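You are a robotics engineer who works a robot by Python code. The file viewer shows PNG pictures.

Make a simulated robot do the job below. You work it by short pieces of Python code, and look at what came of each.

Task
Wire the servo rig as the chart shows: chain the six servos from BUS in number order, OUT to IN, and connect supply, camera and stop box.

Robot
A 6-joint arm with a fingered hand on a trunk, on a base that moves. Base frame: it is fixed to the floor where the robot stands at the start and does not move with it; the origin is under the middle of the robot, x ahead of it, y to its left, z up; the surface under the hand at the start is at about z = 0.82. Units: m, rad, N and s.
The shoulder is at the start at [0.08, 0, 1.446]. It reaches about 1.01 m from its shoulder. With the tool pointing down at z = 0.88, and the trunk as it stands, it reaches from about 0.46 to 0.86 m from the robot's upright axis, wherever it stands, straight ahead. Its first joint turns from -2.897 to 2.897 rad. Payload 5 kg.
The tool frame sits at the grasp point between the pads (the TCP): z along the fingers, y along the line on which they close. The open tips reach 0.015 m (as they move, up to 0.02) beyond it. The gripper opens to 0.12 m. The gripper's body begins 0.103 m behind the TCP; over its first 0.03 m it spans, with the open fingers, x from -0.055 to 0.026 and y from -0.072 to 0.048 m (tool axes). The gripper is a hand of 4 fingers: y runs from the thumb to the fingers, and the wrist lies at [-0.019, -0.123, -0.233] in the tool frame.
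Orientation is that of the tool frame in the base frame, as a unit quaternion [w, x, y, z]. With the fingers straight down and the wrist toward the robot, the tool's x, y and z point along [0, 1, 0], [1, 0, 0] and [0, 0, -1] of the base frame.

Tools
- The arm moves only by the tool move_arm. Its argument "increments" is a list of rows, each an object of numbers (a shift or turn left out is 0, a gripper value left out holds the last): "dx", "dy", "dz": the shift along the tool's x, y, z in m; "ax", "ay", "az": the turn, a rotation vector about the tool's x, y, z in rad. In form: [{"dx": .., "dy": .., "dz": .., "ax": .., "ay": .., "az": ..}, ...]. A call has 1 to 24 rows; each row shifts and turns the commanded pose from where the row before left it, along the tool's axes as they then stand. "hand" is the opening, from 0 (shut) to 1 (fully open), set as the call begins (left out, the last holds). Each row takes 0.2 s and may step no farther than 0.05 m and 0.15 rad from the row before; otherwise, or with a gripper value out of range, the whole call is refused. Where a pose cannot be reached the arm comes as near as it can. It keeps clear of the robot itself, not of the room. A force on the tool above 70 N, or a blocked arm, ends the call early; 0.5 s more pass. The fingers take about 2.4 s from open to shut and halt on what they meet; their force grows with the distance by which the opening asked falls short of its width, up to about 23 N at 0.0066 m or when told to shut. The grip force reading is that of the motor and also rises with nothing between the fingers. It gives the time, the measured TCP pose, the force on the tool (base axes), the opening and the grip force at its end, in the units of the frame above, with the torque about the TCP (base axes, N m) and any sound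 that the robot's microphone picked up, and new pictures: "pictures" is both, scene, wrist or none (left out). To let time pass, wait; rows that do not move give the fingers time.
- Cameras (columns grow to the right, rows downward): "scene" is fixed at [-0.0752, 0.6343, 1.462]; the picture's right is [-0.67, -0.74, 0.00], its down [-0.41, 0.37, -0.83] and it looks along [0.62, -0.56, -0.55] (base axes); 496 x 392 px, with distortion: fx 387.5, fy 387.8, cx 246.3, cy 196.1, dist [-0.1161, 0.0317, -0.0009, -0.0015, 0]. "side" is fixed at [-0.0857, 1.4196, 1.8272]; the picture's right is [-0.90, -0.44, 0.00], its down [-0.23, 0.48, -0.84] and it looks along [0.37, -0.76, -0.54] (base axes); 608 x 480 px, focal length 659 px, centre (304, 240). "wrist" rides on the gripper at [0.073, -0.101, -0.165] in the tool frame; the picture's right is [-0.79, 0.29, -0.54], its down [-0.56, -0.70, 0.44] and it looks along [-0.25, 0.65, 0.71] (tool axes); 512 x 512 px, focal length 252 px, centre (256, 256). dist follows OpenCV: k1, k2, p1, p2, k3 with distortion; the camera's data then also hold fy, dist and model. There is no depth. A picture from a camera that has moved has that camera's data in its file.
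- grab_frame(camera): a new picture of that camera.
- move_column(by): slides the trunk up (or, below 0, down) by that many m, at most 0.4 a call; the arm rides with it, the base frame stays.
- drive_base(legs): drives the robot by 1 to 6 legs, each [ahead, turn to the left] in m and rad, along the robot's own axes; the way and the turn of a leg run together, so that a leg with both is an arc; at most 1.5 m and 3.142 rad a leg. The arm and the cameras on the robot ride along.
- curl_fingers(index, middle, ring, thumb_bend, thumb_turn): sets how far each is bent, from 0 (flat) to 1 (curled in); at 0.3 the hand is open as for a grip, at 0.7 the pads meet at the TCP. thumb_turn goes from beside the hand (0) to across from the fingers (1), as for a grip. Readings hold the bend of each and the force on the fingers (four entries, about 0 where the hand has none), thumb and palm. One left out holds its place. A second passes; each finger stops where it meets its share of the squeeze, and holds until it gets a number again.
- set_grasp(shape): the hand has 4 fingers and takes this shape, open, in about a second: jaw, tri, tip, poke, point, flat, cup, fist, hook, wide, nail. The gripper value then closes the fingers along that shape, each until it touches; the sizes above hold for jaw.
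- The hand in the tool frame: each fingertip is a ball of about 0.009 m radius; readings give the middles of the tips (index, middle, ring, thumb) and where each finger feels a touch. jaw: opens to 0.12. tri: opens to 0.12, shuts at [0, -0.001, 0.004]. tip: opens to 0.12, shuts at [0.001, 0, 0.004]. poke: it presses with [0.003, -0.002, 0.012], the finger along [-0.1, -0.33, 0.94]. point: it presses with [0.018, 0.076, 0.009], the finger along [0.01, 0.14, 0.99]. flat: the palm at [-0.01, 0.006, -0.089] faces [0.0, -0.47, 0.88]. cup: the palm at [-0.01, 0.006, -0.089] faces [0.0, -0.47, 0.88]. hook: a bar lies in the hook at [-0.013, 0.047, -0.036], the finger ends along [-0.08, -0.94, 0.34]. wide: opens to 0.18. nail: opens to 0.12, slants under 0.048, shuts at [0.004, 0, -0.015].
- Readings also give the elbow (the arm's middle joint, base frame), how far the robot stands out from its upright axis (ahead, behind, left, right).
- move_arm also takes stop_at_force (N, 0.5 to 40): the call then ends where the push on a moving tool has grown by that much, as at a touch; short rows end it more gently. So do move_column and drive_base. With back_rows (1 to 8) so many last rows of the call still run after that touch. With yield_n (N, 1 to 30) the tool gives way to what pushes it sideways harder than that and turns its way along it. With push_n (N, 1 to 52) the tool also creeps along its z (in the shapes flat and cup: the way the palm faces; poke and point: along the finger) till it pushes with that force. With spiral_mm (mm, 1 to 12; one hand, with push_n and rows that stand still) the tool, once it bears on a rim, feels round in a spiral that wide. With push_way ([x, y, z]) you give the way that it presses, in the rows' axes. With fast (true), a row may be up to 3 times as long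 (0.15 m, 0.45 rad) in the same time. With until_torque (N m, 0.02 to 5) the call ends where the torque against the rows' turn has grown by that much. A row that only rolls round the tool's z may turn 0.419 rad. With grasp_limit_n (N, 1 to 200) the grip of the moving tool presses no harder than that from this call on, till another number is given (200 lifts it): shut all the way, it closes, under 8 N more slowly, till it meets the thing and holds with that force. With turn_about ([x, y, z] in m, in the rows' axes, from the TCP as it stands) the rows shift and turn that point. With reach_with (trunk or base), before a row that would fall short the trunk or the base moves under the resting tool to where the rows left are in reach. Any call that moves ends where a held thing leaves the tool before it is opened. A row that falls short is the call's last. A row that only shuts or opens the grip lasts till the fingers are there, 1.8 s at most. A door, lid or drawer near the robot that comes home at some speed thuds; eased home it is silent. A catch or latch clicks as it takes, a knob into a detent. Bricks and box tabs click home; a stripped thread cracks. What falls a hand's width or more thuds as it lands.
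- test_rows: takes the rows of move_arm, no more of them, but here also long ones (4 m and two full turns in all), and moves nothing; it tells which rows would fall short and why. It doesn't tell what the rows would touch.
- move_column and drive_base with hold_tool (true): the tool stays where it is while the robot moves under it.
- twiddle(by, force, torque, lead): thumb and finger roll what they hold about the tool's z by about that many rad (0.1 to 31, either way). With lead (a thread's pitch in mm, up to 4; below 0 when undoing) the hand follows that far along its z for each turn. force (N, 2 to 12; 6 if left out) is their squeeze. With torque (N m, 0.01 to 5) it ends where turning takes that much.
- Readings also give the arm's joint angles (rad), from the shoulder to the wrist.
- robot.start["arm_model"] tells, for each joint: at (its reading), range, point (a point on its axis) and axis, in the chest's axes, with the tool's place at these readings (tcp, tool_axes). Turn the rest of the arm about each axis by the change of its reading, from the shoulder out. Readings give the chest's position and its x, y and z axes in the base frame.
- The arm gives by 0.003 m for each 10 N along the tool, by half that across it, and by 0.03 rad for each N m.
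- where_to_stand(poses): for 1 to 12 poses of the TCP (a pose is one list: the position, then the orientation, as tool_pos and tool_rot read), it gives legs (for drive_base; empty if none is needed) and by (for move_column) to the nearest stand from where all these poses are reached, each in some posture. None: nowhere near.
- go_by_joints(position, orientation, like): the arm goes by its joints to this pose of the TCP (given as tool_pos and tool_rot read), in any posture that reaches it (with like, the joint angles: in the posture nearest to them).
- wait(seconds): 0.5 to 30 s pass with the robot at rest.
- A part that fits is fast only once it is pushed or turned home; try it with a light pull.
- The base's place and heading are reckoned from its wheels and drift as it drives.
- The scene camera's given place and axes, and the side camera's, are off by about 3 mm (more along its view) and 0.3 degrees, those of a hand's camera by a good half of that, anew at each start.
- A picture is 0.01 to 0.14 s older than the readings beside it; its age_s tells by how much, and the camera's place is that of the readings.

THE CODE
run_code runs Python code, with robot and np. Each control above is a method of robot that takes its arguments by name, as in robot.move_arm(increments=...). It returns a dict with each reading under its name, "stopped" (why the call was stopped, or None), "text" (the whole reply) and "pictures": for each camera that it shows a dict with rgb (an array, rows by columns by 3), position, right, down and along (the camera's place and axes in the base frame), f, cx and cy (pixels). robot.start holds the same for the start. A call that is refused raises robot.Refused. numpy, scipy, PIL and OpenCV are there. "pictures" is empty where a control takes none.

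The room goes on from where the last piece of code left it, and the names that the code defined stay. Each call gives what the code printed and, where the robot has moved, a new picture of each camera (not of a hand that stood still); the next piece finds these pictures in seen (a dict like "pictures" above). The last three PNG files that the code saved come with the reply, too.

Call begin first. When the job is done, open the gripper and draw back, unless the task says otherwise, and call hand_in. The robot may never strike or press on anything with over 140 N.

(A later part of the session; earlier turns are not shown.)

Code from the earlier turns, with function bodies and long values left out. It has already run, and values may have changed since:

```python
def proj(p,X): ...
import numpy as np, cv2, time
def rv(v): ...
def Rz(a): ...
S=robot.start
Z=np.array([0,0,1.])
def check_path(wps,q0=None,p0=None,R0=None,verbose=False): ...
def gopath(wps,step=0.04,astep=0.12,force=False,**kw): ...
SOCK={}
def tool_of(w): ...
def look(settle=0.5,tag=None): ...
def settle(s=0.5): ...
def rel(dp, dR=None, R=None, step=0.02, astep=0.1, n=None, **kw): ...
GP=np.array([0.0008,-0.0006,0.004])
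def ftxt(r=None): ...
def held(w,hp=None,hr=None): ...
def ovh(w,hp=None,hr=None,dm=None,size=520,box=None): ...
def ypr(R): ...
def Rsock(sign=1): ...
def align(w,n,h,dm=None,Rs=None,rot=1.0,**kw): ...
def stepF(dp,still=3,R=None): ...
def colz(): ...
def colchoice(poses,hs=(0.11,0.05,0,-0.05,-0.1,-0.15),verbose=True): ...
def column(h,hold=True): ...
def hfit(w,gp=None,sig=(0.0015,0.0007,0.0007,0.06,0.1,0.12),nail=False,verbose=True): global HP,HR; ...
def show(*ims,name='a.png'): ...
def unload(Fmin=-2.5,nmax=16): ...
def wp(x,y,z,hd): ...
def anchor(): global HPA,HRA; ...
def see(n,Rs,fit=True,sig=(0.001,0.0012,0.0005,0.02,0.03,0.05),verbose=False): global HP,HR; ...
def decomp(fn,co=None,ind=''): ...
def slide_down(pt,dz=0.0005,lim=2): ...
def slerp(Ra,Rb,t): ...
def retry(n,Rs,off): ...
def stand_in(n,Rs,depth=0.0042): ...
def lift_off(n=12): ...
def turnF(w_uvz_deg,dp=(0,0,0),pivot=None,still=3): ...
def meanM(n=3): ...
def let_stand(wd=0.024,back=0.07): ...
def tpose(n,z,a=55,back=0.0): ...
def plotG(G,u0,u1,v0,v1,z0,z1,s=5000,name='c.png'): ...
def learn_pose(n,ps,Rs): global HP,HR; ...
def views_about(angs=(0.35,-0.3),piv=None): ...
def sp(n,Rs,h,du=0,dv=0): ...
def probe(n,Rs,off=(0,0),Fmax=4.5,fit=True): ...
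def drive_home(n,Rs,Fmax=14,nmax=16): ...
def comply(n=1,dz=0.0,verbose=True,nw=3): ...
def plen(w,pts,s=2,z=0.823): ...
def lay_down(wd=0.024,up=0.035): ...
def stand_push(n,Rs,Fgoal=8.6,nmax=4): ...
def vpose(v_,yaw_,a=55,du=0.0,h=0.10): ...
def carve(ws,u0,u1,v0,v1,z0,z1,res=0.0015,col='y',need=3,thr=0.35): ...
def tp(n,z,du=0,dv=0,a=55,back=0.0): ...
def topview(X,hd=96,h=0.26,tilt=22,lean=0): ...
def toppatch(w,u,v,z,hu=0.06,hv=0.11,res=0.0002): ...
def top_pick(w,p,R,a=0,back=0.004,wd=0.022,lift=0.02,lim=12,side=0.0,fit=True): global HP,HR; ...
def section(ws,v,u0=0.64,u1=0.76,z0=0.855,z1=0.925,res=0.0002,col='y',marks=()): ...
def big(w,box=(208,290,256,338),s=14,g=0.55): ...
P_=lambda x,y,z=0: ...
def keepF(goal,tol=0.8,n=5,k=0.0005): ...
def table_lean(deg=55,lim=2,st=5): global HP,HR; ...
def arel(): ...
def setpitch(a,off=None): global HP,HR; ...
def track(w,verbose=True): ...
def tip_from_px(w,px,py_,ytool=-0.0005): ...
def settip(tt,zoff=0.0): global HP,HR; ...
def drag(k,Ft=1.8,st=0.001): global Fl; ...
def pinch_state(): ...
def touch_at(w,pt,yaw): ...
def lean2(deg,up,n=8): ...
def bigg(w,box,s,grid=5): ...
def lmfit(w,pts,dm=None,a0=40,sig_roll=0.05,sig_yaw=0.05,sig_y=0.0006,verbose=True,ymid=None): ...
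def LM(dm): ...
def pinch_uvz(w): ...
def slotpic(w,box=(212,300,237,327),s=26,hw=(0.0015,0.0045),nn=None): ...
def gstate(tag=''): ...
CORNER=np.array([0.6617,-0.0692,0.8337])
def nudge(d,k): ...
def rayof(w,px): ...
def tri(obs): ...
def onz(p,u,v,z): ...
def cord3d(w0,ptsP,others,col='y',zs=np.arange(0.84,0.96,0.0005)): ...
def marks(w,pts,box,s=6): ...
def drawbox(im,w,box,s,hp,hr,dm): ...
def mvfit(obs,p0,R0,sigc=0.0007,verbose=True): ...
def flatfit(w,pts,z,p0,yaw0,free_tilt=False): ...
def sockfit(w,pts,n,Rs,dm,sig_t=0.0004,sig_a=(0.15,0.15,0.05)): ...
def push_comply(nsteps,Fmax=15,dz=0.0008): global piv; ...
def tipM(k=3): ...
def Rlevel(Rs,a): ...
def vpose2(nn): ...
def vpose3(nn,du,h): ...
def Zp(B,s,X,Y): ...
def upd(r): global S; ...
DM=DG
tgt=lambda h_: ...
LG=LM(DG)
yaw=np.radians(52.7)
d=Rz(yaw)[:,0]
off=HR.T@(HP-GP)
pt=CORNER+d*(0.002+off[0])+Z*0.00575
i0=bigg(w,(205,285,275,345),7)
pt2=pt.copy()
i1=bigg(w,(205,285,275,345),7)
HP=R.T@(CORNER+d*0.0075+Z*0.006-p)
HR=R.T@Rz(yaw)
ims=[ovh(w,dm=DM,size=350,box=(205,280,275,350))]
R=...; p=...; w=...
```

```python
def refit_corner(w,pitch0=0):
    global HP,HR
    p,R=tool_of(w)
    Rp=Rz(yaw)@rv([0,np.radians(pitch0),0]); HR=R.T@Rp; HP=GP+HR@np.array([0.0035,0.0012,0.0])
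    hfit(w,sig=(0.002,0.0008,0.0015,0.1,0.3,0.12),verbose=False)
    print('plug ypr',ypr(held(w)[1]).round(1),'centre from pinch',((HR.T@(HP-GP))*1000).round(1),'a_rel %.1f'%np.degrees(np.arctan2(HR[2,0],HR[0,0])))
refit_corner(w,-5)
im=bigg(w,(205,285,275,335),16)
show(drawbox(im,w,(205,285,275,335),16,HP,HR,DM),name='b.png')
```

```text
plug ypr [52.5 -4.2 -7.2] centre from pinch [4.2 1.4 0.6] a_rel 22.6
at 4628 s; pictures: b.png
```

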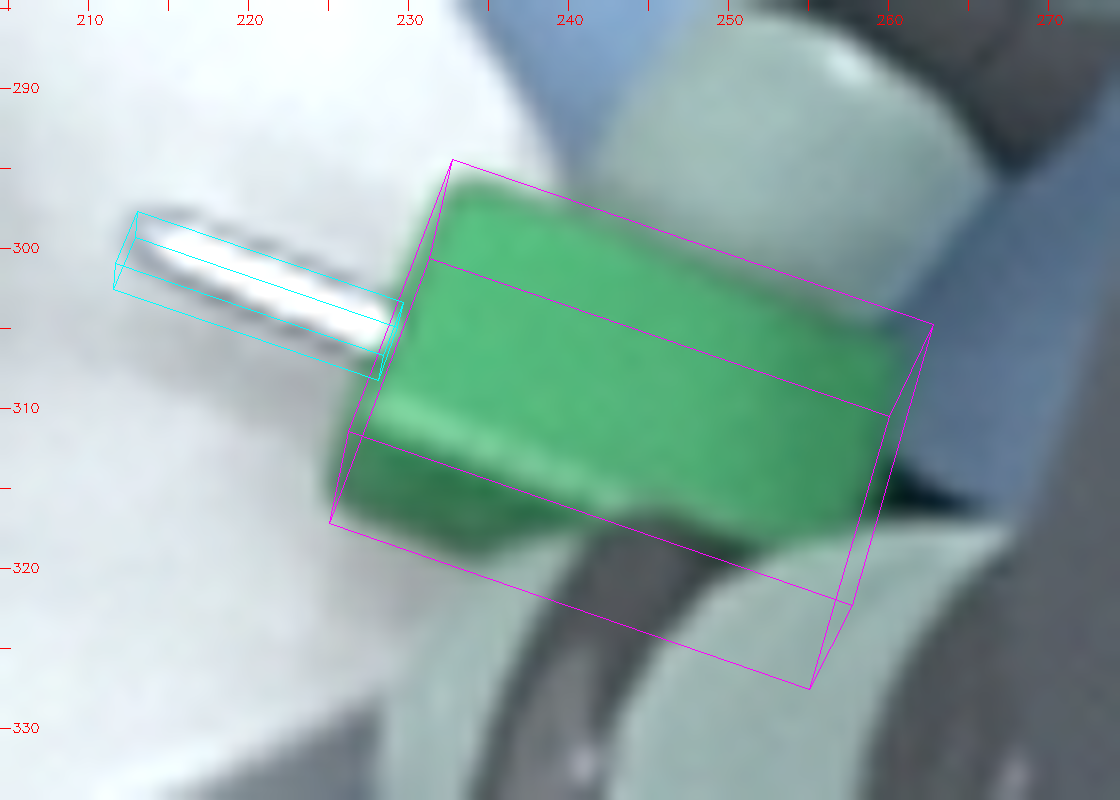

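```python
ims=[]
for k_ in range(2):
    w_=lean2(12,0,n=5)
    if w_ is None: break
    w=w_; gstate()
    p,R=tool_of(w); print('pinch',(Rz(yaw).T@(p+R@GP-CORNER))*1000, 'lean %.1f'%np.degrees(np.arccos(-R[2,2])))
    refit_corner(w,-5)
    ims.append(drawbox(bigg(w,(205,285,275,335),10),w,(205,285,275,335),10,HP,HR,DM))
    ft=np.array(S['fingertips'])
    if np.linalg.norm(ft[0]-ft[3])<0.029: break
show(*ims,name='b.png')
```

```text
t 4630.1 pos [0.6619, -0.0698, 0.8426] F [-0.03, 0.37, -0.2] M [-0.06, 0.01, 0.03] w 0.0121 gf 1.7 ff [2.1, 0.1, 0.0, 0.1, 2.0, 0.1] tips [0.0022, 0.0134, 0.0047] [-0.0006, -0.0172, 0.0031] touch [[0.0024, 0.0063, 0.0048], None, None, [-0.0002, -0.009, 0.0035]] stop None []
 w 0.0121 gf 1.7 ff 2.1/2.0 tips 30.8 idx [ 0.2 -7.1  0.1] thb [0.4 8.2 0.4] sep 15.6
pinch [ 2.8211 -0.1153  6.6992] lean 39.1
plug ypr [52.5 -4.2 -5.8] centre from pinch [3.3 1.  0.6] a_rel 34.7
t 4632.2 pos [0.6615, -0.0696, 0.8405] F [-0.19, -0.22, -0.27] M [0.06, -0.01, 0.0] w 0.0134 gf 2.4 ff [1.6, 0.0, 0.1, 0.1, 1.5, 0.0] tips [0.0022, 0.0134, 0.0047] [-0.0001, -0.0182, 0.0032] touch [[0.0016, 0.0077, 0.0044], None, None, [-0.0001, -0.0097, 0.0025]] stop None []
 w 0.0134 gf 2.4 ff 1.6/1.5 tips 31.7 idx [-0.6 -5.7 -0.3] thb [ 0.   8.5 -0.7] sep 17.6
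pinch [ 3.4047 -0.1924  4.8969] lean 51.2
plug ypr [53.  -9.  -5.7] centre from pinch [ 4.7  0.1 -0.8] a_rel 41.9
at 4632 s; pictures: scene, wrist, side, b.png
```

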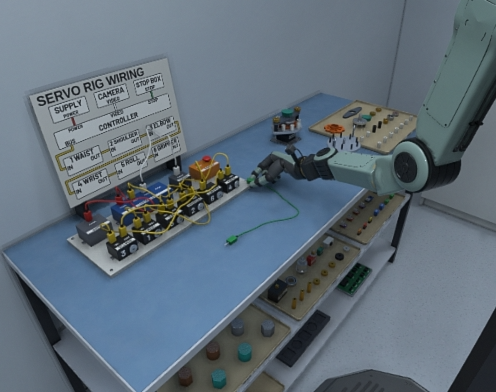

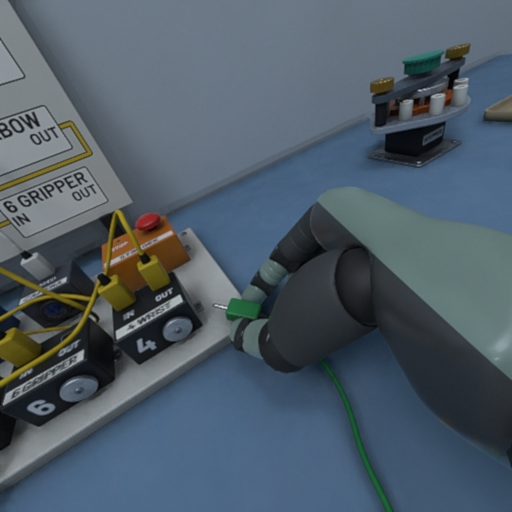

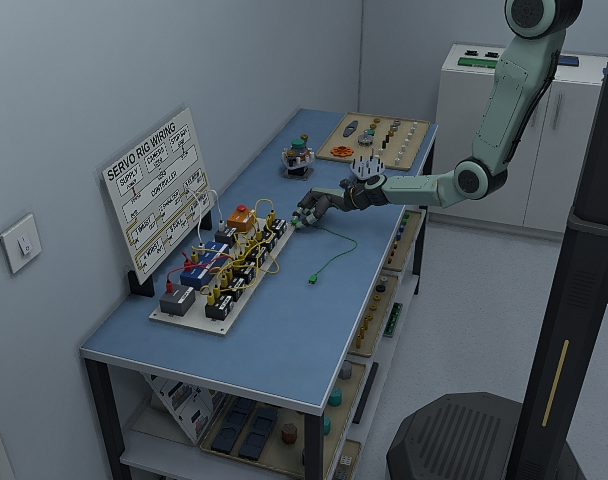

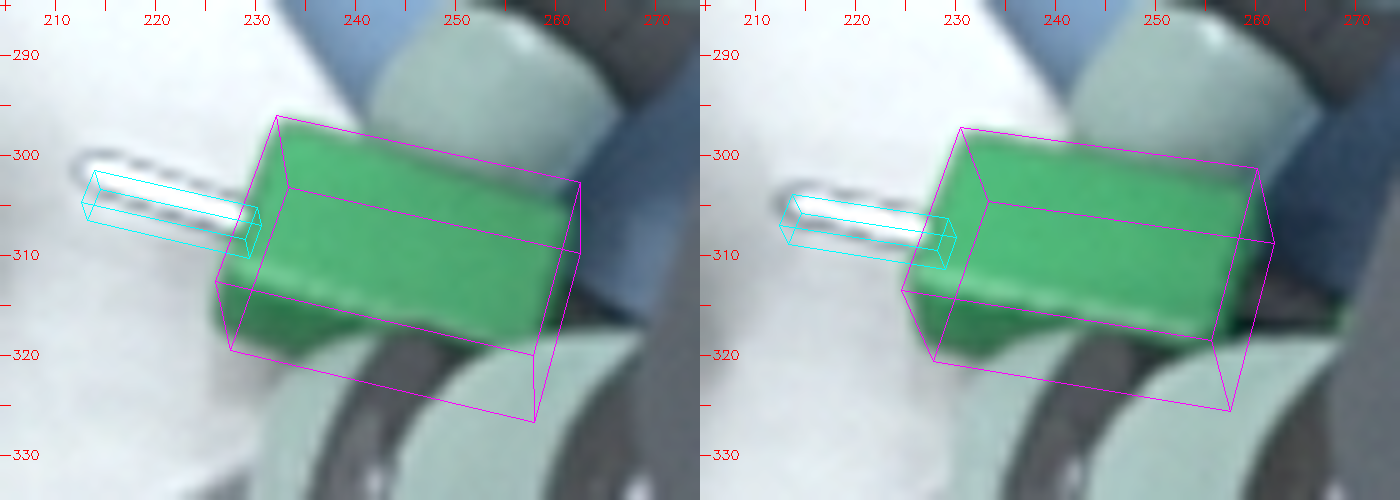

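```python
for i in range(2):
    F=stepF((0,0,-0.0006)); print(F.round(1))
    if F[2]>1.2: break
gstate()
for lim in (5,8,11):
    upd(robot.move_arm(increments=[{}]*3,hand=0,grasp_limit_n=lim)); gstate(str(lim))
rel(Z*0.03-d*0.02,step=0.004)
w=look(); gstate('lifted'); ftxt()
refit_corner(w,-5)
B=(205,288,270,330)
show(bigg(w,B,18),name='a.png'); show(drawbox(bigg(w,B,18),w,B,18,HP,HR,DM),name='b.png')
```

```text
[ 0.1 -0.4 -0.4]
[-0.2  0.5  0. ]
 w 0.0134 gf 2.4 ff 1.5/1.6 tips 31.4 idx [-0.3 -5.8  0.3] thb [0.1 8.6 0.2] sep 17.0
5 w 0.0130 gf 5.1 ff 4.1/4.2 tips 29.8 idx [ 1.5 -4.5 -0.1] thb [-0.7  9.7  1.2] sep 15.7
8 w 0.0103 gf 7.9 ff 7.0/7.2 tips 27.8 idx [ 0.7 -4.8 -0.2] thb [-0.4  6.8 -2. ] sep 16.4
11 w 0.0082 gf 11.4 ff 10.0/9.9 tips 28.0 idx [ 0.6 -5.1 -0.2] thb [1.4 6.9 1.2] sep 15.9
lifted w 0.0078 gf 11.4 ff 9.8/10.0 tips 28.0 idx [ 0.8 -4.9 -0.2] thb [0.8 7.7 1.6] sep 15.3
t 4639.0 pos [0.6508, -0.0833, 0.8709] F [-0.1, -0.02, -0.19] M [0.0, -0.04, 0.0] w 0.0078 gf 11.4 ff [9.8, 0.0, 0.0, 0.1, 10.0, 0.0] tips [0.0011, 0.0117, 0.0048] [0.0002, -0.0162, 0.0027] touch [[0.0019, 0.0068, 0.0046], None, None, [0.001, -0.0085, 0.0043]] stop None []
plug ypr [54.4 -6.6 -7.2] centre from pinch [5.  0.3 0. ] a_rel 44.3
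at 4639 s; pictures: scene, wrist, side, a.png, b.png
```

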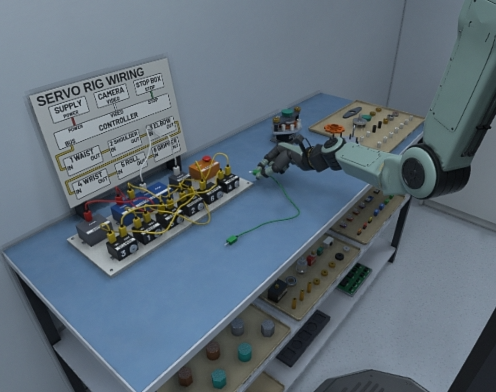

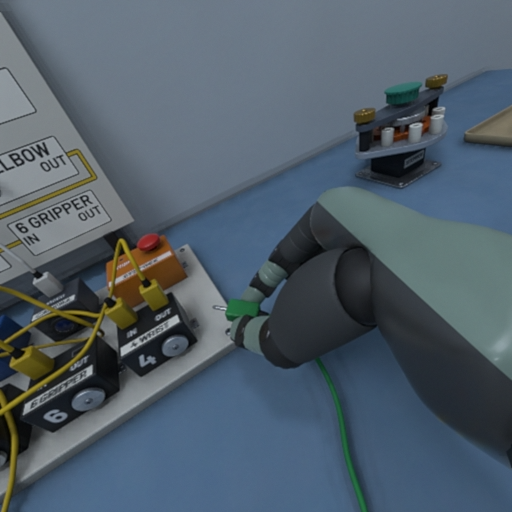

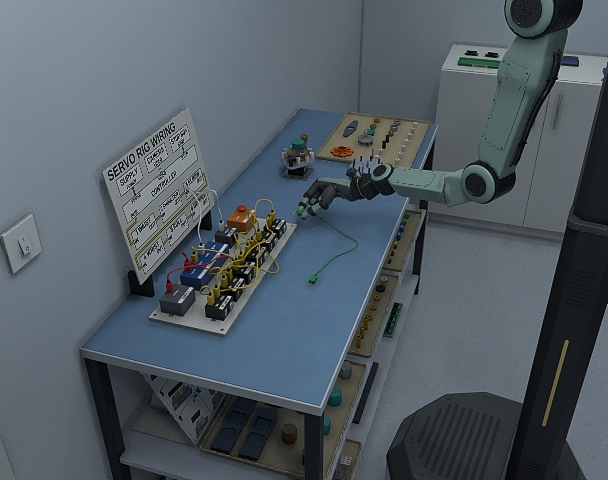

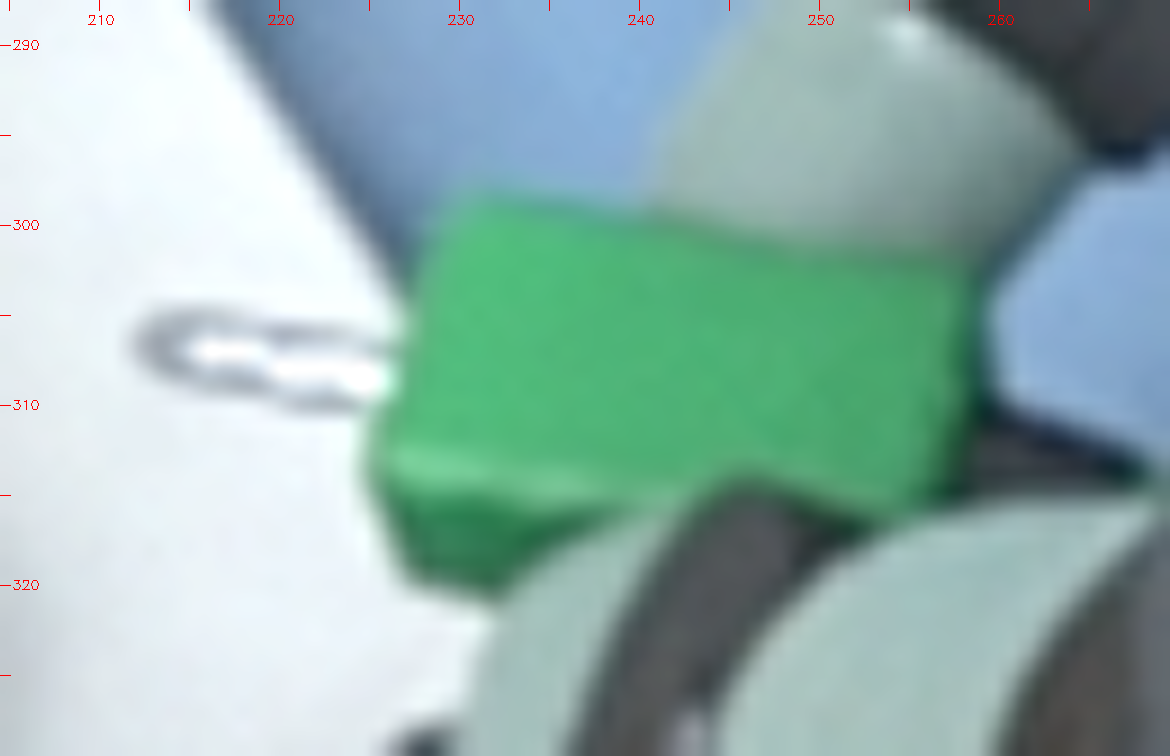

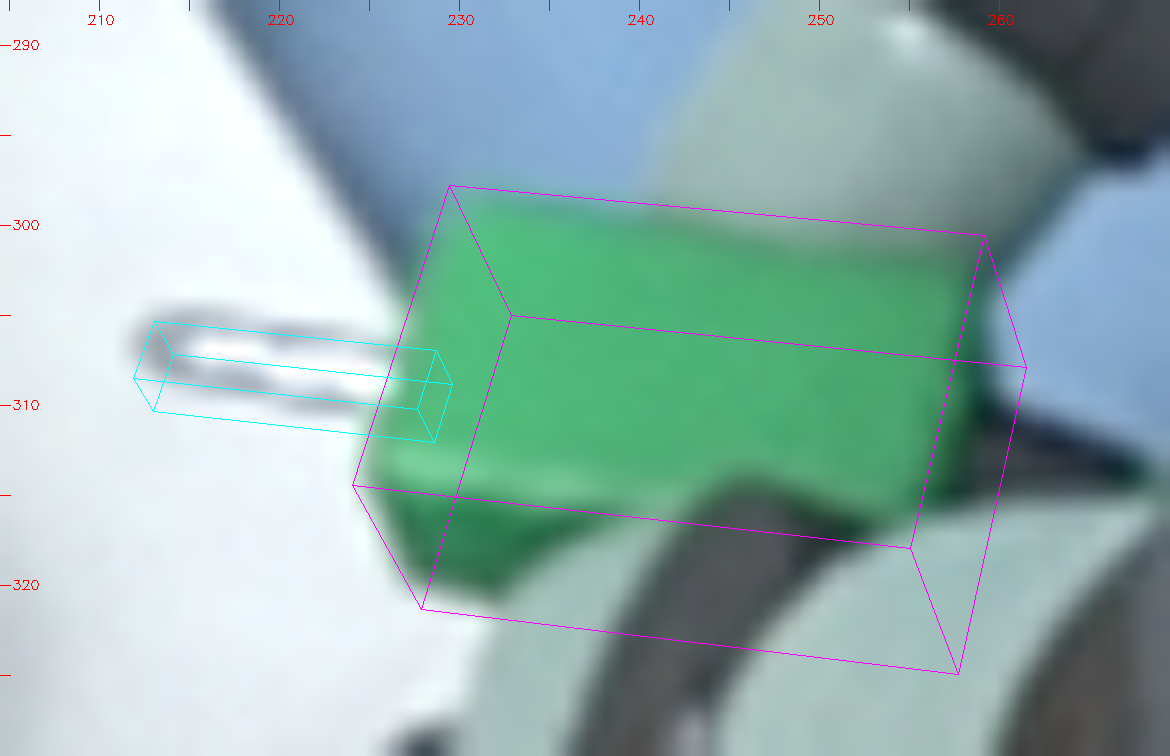

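```python
pts=[(LG['ff'],(229.3,297.6)),(LG['fn'],(224.2,314.0)),(LG['fnb'],(227.2,320.5)),(LG['rf'],(258.7,301.2)),(LG['tip'],(211.8,306.5))]
HP,HR=lmfit(w,pts,ymid=-0.0013,sig_y=0.0003,sig_yaw=0.1,sig_roll=0.08,a0=42)
print((HR.T@(HP-GP))*1000); anchor()
n='boxS'; RS=Rz(np.radians(-30))@Rsock()
a=wp(0.63,-0.08,0.93,35); b=sp(n,RS,0.11,-0.13,0.0)
mid=((a[0]+b[0])/2+Z*0.02,slerp(a[1],b[1],0.5))
print(check_path([a,mid,b],verbose=True))
colchoice([a,mid,b,sp(n,RS,0.07,-0.04,0),sp(n,RS,0,0,0),sp(n,RS,-0.014,0,0)])
colchoice([sp(n,Rsock(),-0.014,0,0),sp(n,Rz(np.radians(-15))@Rsock(),-0.014,0,0),sp(n,Rz(np.radians(-45))@Rsock(),-0.014,0,0)])
```

```text
centre from tips-mid [ 5.4 -0.1  0. ] a_rel 41.0 roll -4.6 yaw 3.7 res px [-0.1 -0.4 -0.5  0.1 -0.3  0.2  0.6 -0.   0.3  0.2]
[5.1977 0.5621 0.1879]
   [ 0.23 -0.07  0.    1.72 -0.04 -0.79  1.09] 0.0
   [ 0.13 -0.03  0.    1.81  0.16 -0.67 -0.2 ] 0.0
   [ 0.07  0.07  0.    1.77  0.47 -0.88 -1.56] 0.0
(1.5114745455138468e-08, np.float64(0.5246969681194151), np.float64(0.9956179295847544), array([ 0.0686,  0.0701,  0.    ,  1.7742,  0.4687, -0.875 , -1.5555]))
0.11 [0.21 0.24 0.34 0.51 0.27 0.24]
0.05 [0.21 0.25 0.36 0.56 0.43 0.39]
0 [0.22 0.28 0.4  0.58 0.56 0.52]
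-0.05 [0.26 0.33 0.45 0.61 0.67 0.65]
-0.1 [0.26 0.36 0.45 0.66 0.69 0.68]
-0.15 [0.06 0.09 0.27 0.69 0.71 0.68]
0.11 [-0.85 -0.03  0.01]
0.05 [0.2  0.52 0.26]
0 [0.51 0.73 0.43]
-0.05 [0.71 0.73 0.57]
-0.1 [0.78 0.74 0.68]
-0.15 [0.7  0.77 0.67]
at 4639 s; pictures: none, as the robot has not moved
```

```python
import datetime, inspect
print(n, a, mid, b)
print(gstate())
```

```text
boxS (array([ 0.6237, -0.0858,  0.9323]), array([[ 0.6734,  0.5181,  0.5274],
       [ 0.3482, -0.8515,  0.3919],
       [ 0.6521, -0.0803, -0.7538]])) (array([ 0.6563, -0.0345,  0.9938]), array([[ 0.013 ,  0.893 ,  0.4499],
       [ 0.9998, -0.0047, -0.0197],
       [-0.0155,  0.4501, -0.8929]])) (array([0.689 , 0.0167, 1.0154]), array([[-0.564 ,  0.4545,  0.6895],
       [ 0.3426,  0.8885, -0.3053],
       [-0.7513,  0.064 , -0.6568]]))
 w 0.0078 gf 11.4 ff 9.8/10.0 tips 28.0 idx [ 0.8 -4.9 -0.2] thb [0.8 7.7 1.6] sep 15.3
None
at 4639 s; pictures: none, as the robot has not moved
```

```python
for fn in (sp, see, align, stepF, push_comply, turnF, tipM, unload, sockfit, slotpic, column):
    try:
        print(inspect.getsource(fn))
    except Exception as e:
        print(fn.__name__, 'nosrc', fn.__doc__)
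r=gopath([a,mid,b],step=0.015,astep=0.08,stop_at_force=4)
gstate()
```

```text
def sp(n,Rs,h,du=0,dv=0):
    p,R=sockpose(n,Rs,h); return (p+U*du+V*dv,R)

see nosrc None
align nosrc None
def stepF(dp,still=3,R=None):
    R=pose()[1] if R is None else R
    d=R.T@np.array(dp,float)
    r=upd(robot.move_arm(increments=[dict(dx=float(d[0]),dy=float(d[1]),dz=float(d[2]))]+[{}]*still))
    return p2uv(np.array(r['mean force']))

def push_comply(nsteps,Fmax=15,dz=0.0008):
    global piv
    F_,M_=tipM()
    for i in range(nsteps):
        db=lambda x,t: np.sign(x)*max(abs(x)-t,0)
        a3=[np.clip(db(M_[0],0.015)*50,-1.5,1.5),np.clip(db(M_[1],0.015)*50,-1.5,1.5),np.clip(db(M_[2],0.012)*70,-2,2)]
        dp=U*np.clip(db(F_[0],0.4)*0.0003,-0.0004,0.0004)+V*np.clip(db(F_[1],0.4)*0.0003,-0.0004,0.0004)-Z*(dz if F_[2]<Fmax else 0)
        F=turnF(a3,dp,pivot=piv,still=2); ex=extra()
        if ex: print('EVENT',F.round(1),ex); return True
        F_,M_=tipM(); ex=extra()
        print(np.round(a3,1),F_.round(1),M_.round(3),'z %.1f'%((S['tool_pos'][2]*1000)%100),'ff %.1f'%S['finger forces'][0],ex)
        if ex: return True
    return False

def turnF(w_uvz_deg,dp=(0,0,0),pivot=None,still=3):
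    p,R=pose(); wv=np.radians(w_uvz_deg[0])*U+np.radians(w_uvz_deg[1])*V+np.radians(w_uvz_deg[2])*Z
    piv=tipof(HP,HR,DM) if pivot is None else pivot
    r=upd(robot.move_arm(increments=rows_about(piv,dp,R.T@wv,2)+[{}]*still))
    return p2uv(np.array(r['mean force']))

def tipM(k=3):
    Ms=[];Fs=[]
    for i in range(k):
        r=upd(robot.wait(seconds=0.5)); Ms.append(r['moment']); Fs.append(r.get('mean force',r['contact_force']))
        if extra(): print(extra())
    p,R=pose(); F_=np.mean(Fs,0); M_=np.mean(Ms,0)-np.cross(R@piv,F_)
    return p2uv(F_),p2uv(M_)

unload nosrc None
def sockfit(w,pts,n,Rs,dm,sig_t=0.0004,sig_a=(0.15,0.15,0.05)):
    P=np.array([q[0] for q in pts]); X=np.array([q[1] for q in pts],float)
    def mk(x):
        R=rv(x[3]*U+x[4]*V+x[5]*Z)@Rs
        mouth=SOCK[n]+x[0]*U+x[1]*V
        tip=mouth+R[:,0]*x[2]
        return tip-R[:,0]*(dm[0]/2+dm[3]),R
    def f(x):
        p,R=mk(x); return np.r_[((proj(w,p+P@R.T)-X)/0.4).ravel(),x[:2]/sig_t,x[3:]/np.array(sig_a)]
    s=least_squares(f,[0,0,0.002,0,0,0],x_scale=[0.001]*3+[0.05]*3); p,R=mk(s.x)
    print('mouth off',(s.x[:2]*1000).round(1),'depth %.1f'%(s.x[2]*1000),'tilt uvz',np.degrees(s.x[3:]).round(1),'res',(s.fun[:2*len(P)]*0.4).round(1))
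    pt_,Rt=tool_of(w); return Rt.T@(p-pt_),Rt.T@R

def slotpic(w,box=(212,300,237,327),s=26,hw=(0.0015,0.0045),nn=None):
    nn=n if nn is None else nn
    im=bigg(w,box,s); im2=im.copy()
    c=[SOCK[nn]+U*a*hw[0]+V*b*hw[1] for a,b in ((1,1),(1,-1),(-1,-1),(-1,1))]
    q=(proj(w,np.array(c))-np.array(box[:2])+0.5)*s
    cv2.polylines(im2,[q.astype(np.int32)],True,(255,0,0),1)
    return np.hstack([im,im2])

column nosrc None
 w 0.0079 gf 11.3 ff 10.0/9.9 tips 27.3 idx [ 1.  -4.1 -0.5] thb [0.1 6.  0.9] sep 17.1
at 4650 s; pictures: scene, wrist, side
```

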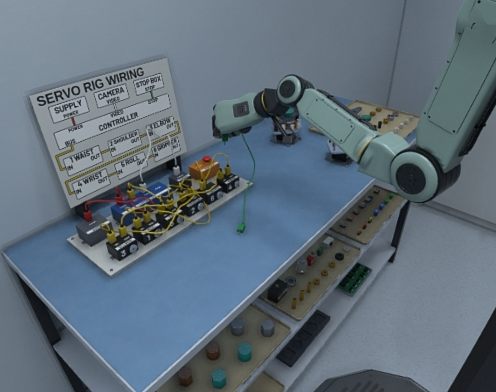

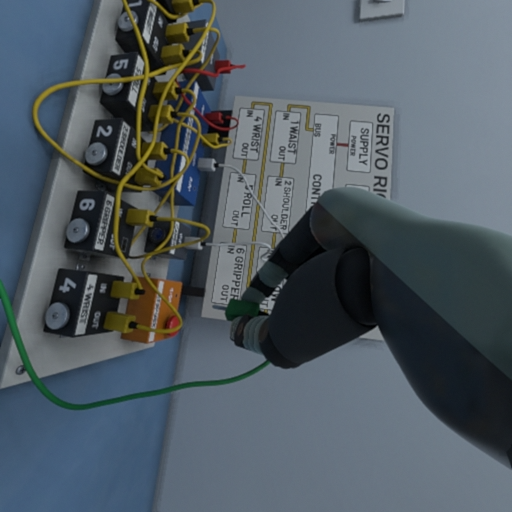

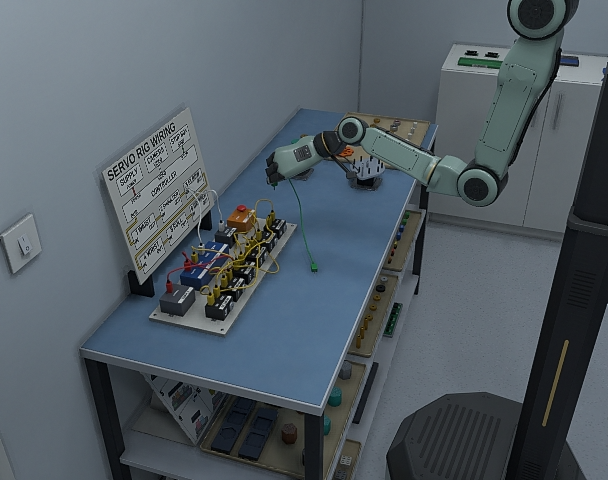

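```python
w=robot.grab_frame(camera='wrist')['pictures']['wrist']
decomp(see); decomp(align); decomp(column)
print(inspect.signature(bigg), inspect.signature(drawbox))
from PIL import Image
Image.fromarray(bigg(w,(195,275,285,355),10)).save('a.png')
```

```text
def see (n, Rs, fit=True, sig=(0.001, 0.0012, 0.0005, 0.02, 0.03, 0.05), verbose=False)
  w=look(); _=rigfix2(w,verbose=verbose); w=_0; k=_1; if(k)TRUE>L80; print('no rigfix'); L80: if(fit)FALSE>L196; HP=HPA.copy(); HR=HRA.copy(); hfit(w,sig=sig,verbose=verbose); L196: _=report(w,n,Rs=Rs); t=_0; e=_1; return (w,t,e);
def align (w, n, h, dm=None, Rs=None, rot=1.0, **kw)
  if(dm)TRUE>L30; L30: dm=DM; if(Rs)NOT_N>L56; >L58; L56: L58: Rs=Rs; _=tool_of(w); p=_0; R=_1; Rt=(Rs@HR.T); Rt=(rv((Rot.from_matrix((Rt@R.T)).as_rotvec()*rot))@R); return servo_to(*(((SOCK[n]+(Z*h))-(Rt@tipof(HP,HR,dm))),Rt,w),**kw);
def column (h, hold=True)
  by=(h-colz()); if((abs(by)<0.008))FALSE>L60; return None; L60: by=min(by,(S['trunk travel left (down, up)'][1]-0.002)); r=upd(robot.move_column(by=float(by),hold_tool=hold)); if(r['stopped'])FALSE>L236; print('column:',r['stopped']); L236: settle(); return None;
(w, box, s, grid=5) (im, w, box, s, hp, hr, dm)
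at 4650 s; pictures: a.png
```

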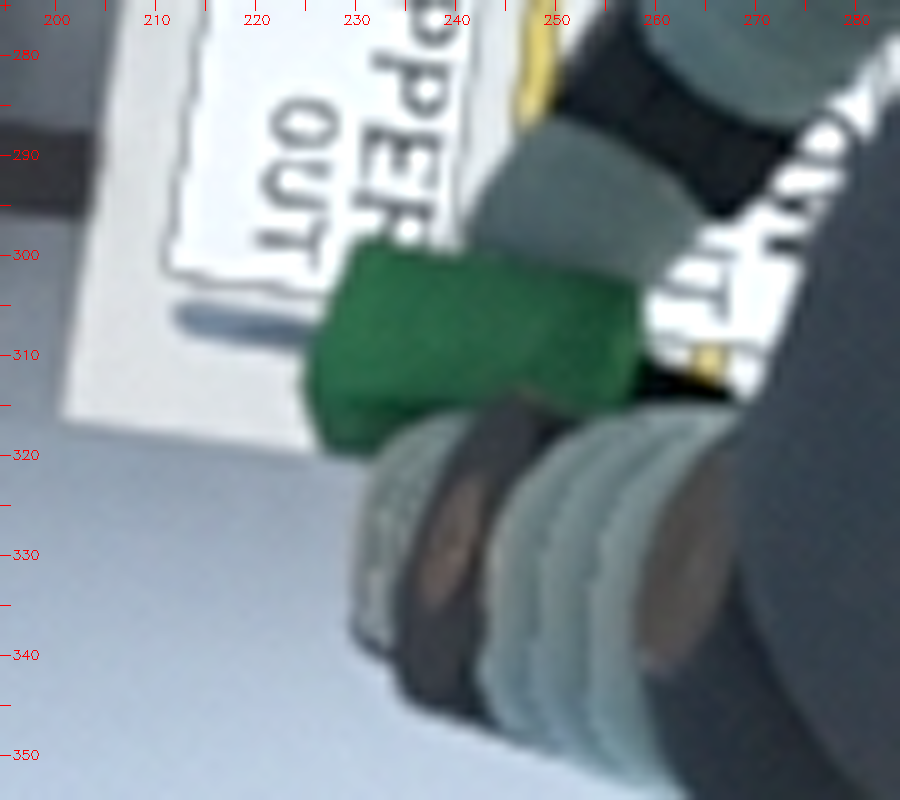

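```python
print(colz())
c1=sp(n,RS,0.07,-0.04,0); c2=sp(n,RS,0.02,0,0)
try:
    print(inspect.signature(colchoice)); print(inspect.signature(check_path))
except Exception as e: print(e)
column(-0.03); gstate()
print(check_path([c1,c2]))
```

```text
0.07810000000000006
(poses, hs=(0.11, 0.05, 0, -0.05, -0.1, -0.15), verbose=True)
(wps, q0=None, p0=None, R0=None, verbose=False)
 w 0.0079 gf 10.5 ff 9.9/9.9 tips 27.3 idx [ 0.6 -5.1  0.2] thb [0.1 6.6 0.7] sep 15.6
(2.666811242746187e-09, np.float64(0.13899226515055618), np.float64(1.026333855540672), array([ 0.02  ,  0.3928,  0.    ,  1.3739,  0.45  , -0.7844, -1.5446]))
at 4652 s; pictures: scene, wrist, side
```

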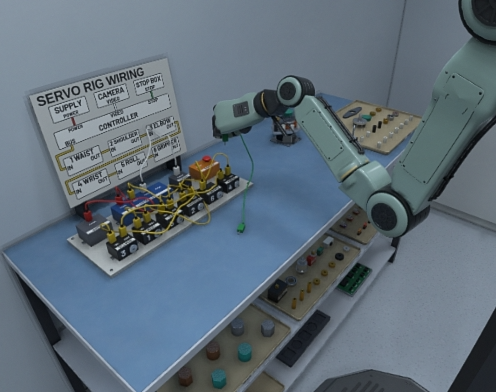

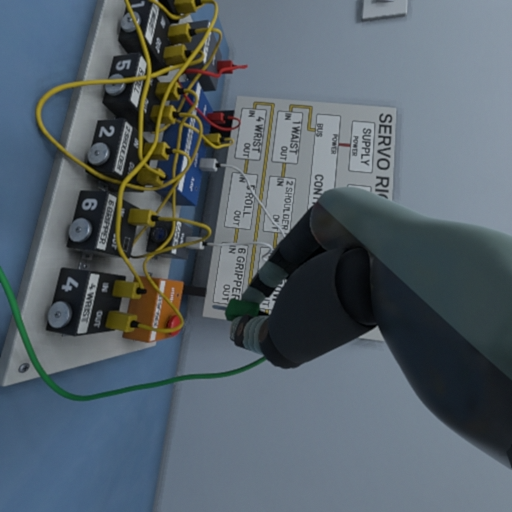

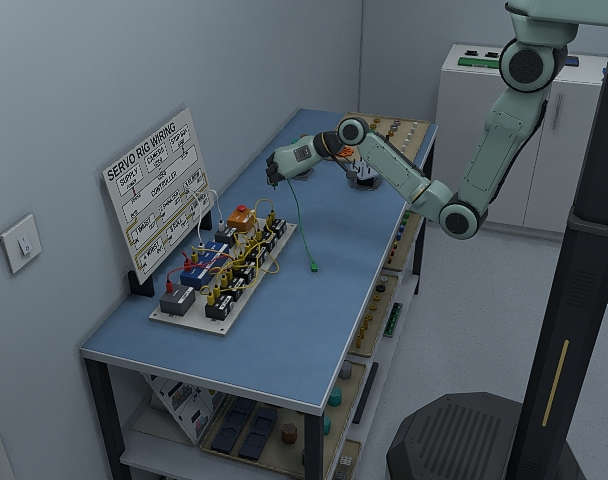

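```python
r=gopath([c1],step=0.015,astep=0.08,stop_at_force=4); gstate()
w,t,e=see(n,RS,fit=False)
Image.fromarray(bigg(w,(130,230,300,400),6,grid=10)).save('a.png')
```

```text
w 0.0079 gf 11.4 ff 9.9/9.9 tips 27.3 idx [ 1.1 -4.3 -0.1] thb [0.2 6.6 0.9] sep 16.4
tip-socket uvz mm [-38.42  -0.98  70.44] tilt about u,v,z deg [-0.1 -0.1  0.2]
at 4657 s; pictures: scene, wrist, side, a.png
```

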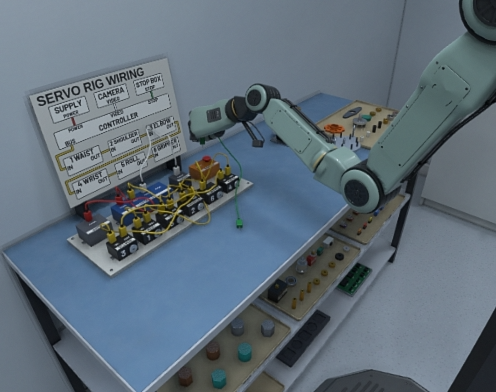

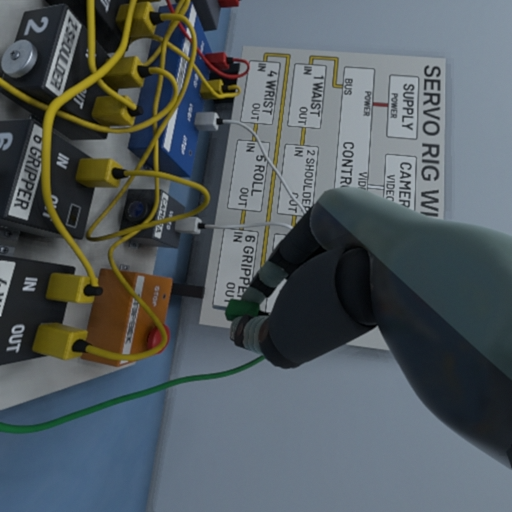

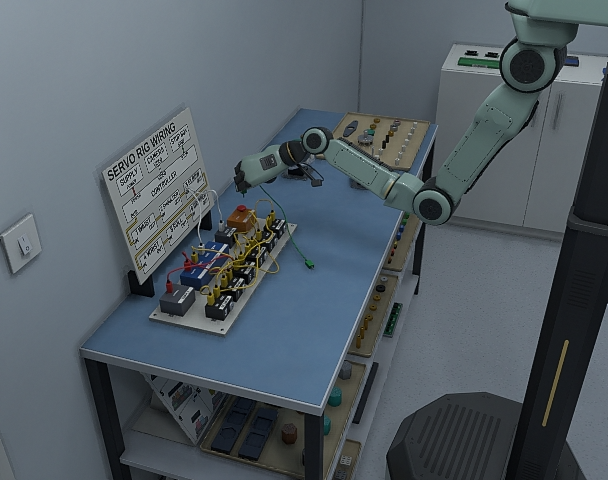

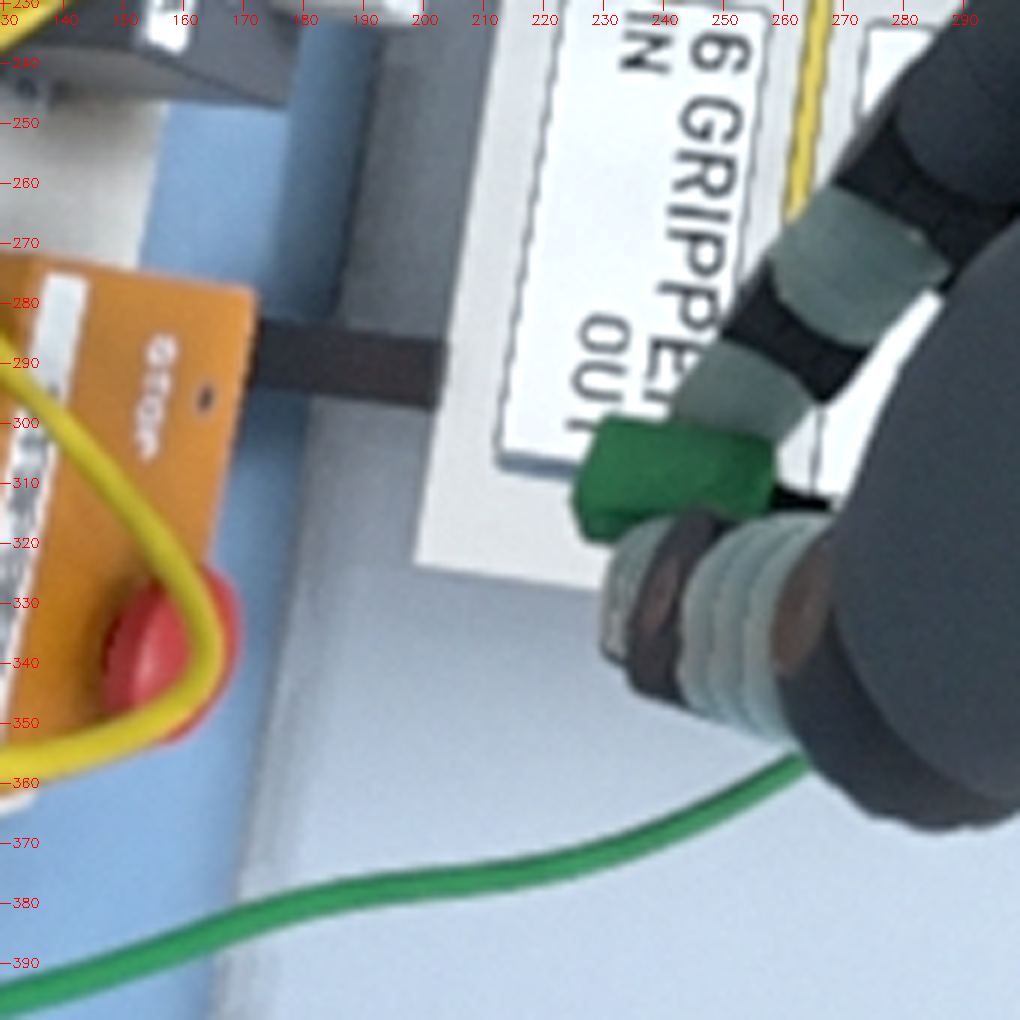

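```python
r=gopath([sp(n,RS,0.045,-0.005,0),sp(n,RS,0.02,0,0)],step=0.012,astep=0.08,stop_at_force=3); gstate()
w,t,e=see(n,RS,fit=False)
print(S['contact_force'], S.get('touch'))
im=slotpic(w,(180,280,250,350),12,hw=(0.002,0.002))
Image.fromarray(im).save('a.png')
```

```text
w 0.0079 gf 11.2 ff 9.9/9.9 tips 27.3 idx [ 1.1 -4.8  1. ] thb [0.2 6.  1.2] sep 16.5
tip-socket uvz mm [ 0.17  0.1  19.8 ] tilt about u,v,z deg [-0.1 -0.1  0.2]
[0.2, 0.7, 0.4] [[0.0018, 0.0065, 0.0046], None, None, [0.0012, -0.0088, 0.004]]
at 4661 s; pictures: scene, wrist, side, a.png
```

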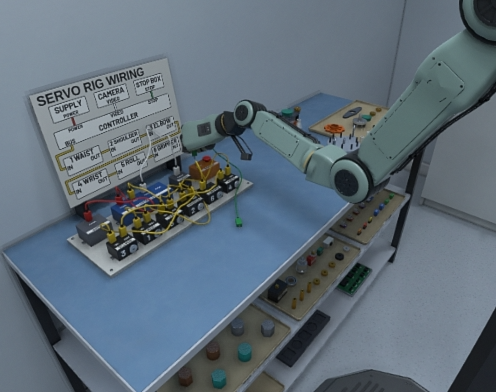

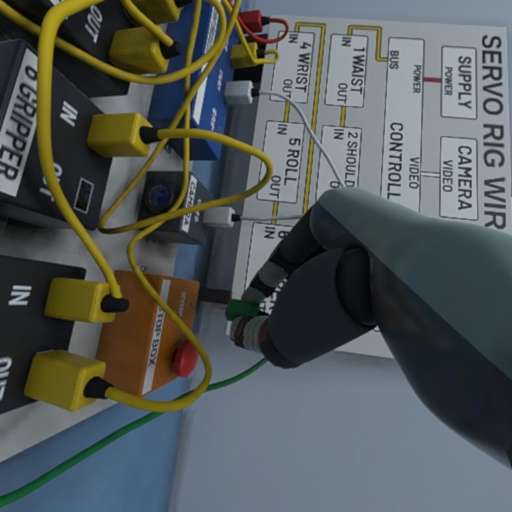

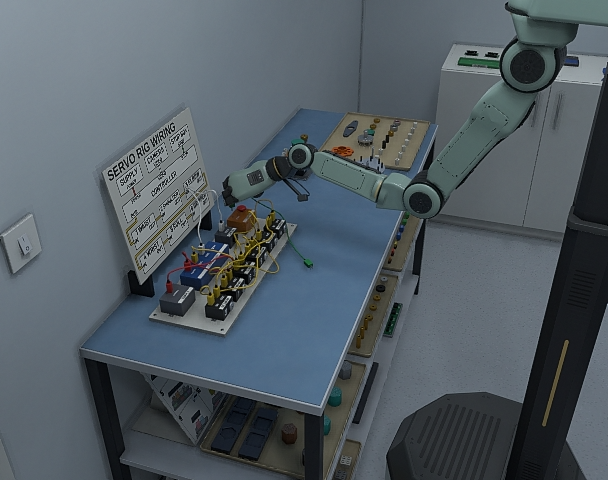

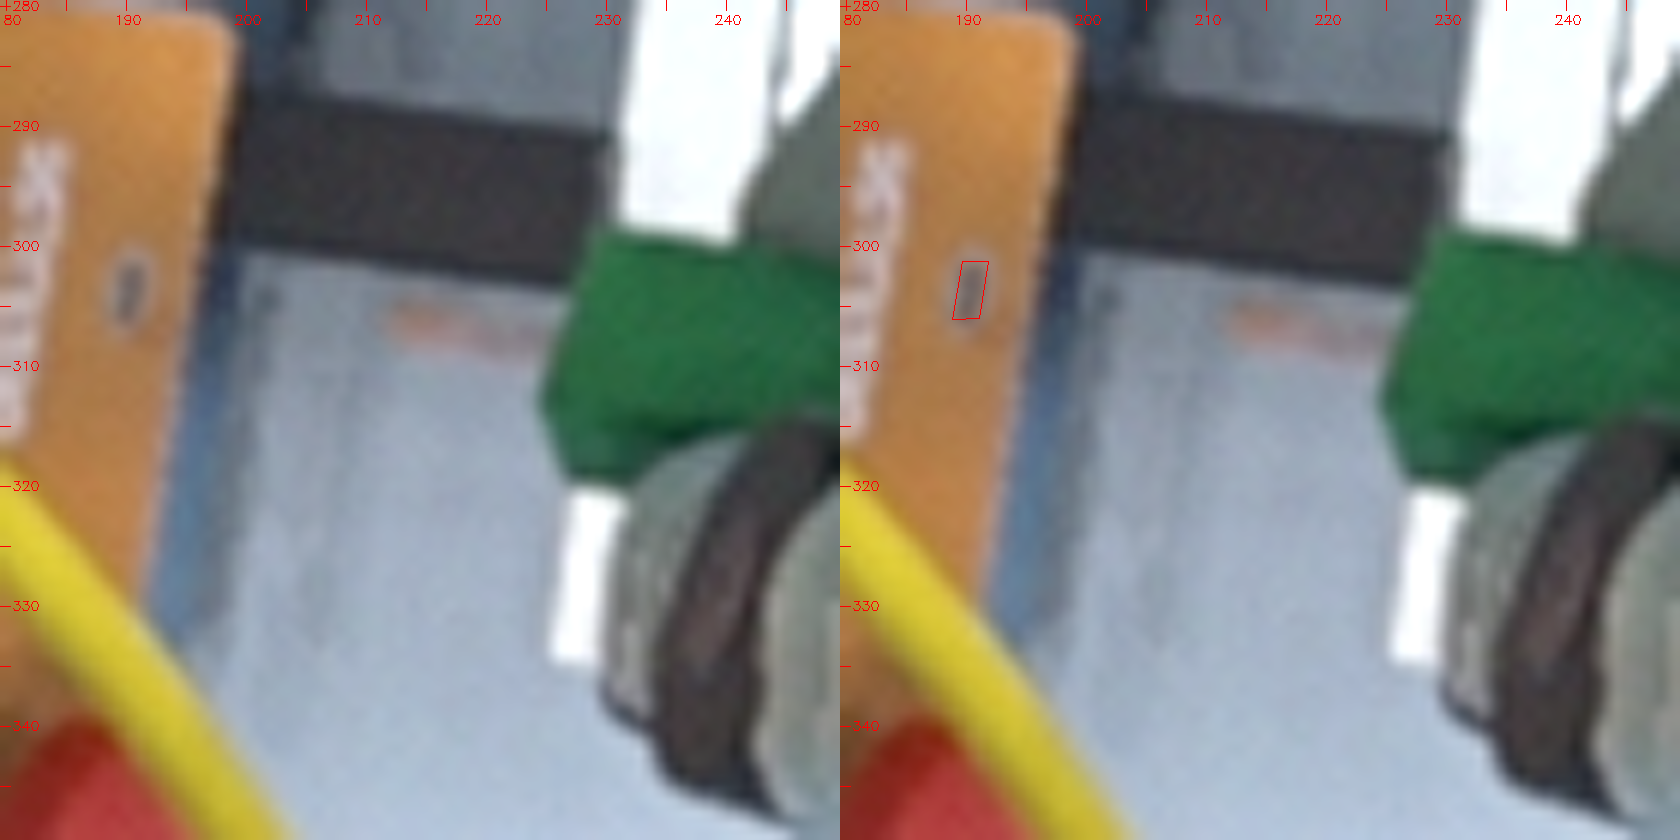

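```python
r=gopath([sp(n,RS,0.010,0,0)],step=0.004,astep=0.08,stop_at_force=3)
w,t,e=see(n,RS,fit=False)
align(w,n,0.004,Rs=RS)
w,t,e=see(n,RS,fit=False); gstate()
print(S['contact_force'], S.get('touch'))
im=slotpic(w,(195,290,235,330),20,hw=(0.002,0.002))
Image.fromarray(im).save('a.png')
print(proj(w,np.array([SOCK[n]])))
```

```text
tip-socket uvz mm [-0.73  0.71  9.11] tilt about u,v,z deg [-0.1 -0.  -0.4]
tip-socket uvz mm [ 1.46 -0.57  4.09] tilt about u,v,z deg [0.4 0.3 0.2]
 w 0.0079 gf 10.8 ff 9.9/9.9 tips 27.3 idx [ 0.4 -4.8  0.1] thb [0.2 6.7 0.1] sep 15.8
[-0.9, -0.7, -0.8] [[0.0015, 0.0069, 0.0049], None, None, [0.001, -0.0088, 0.0032]]
[[206.9887 305.3958]]
at 4664 s; pictures: scene, wrist, side, a.png
```

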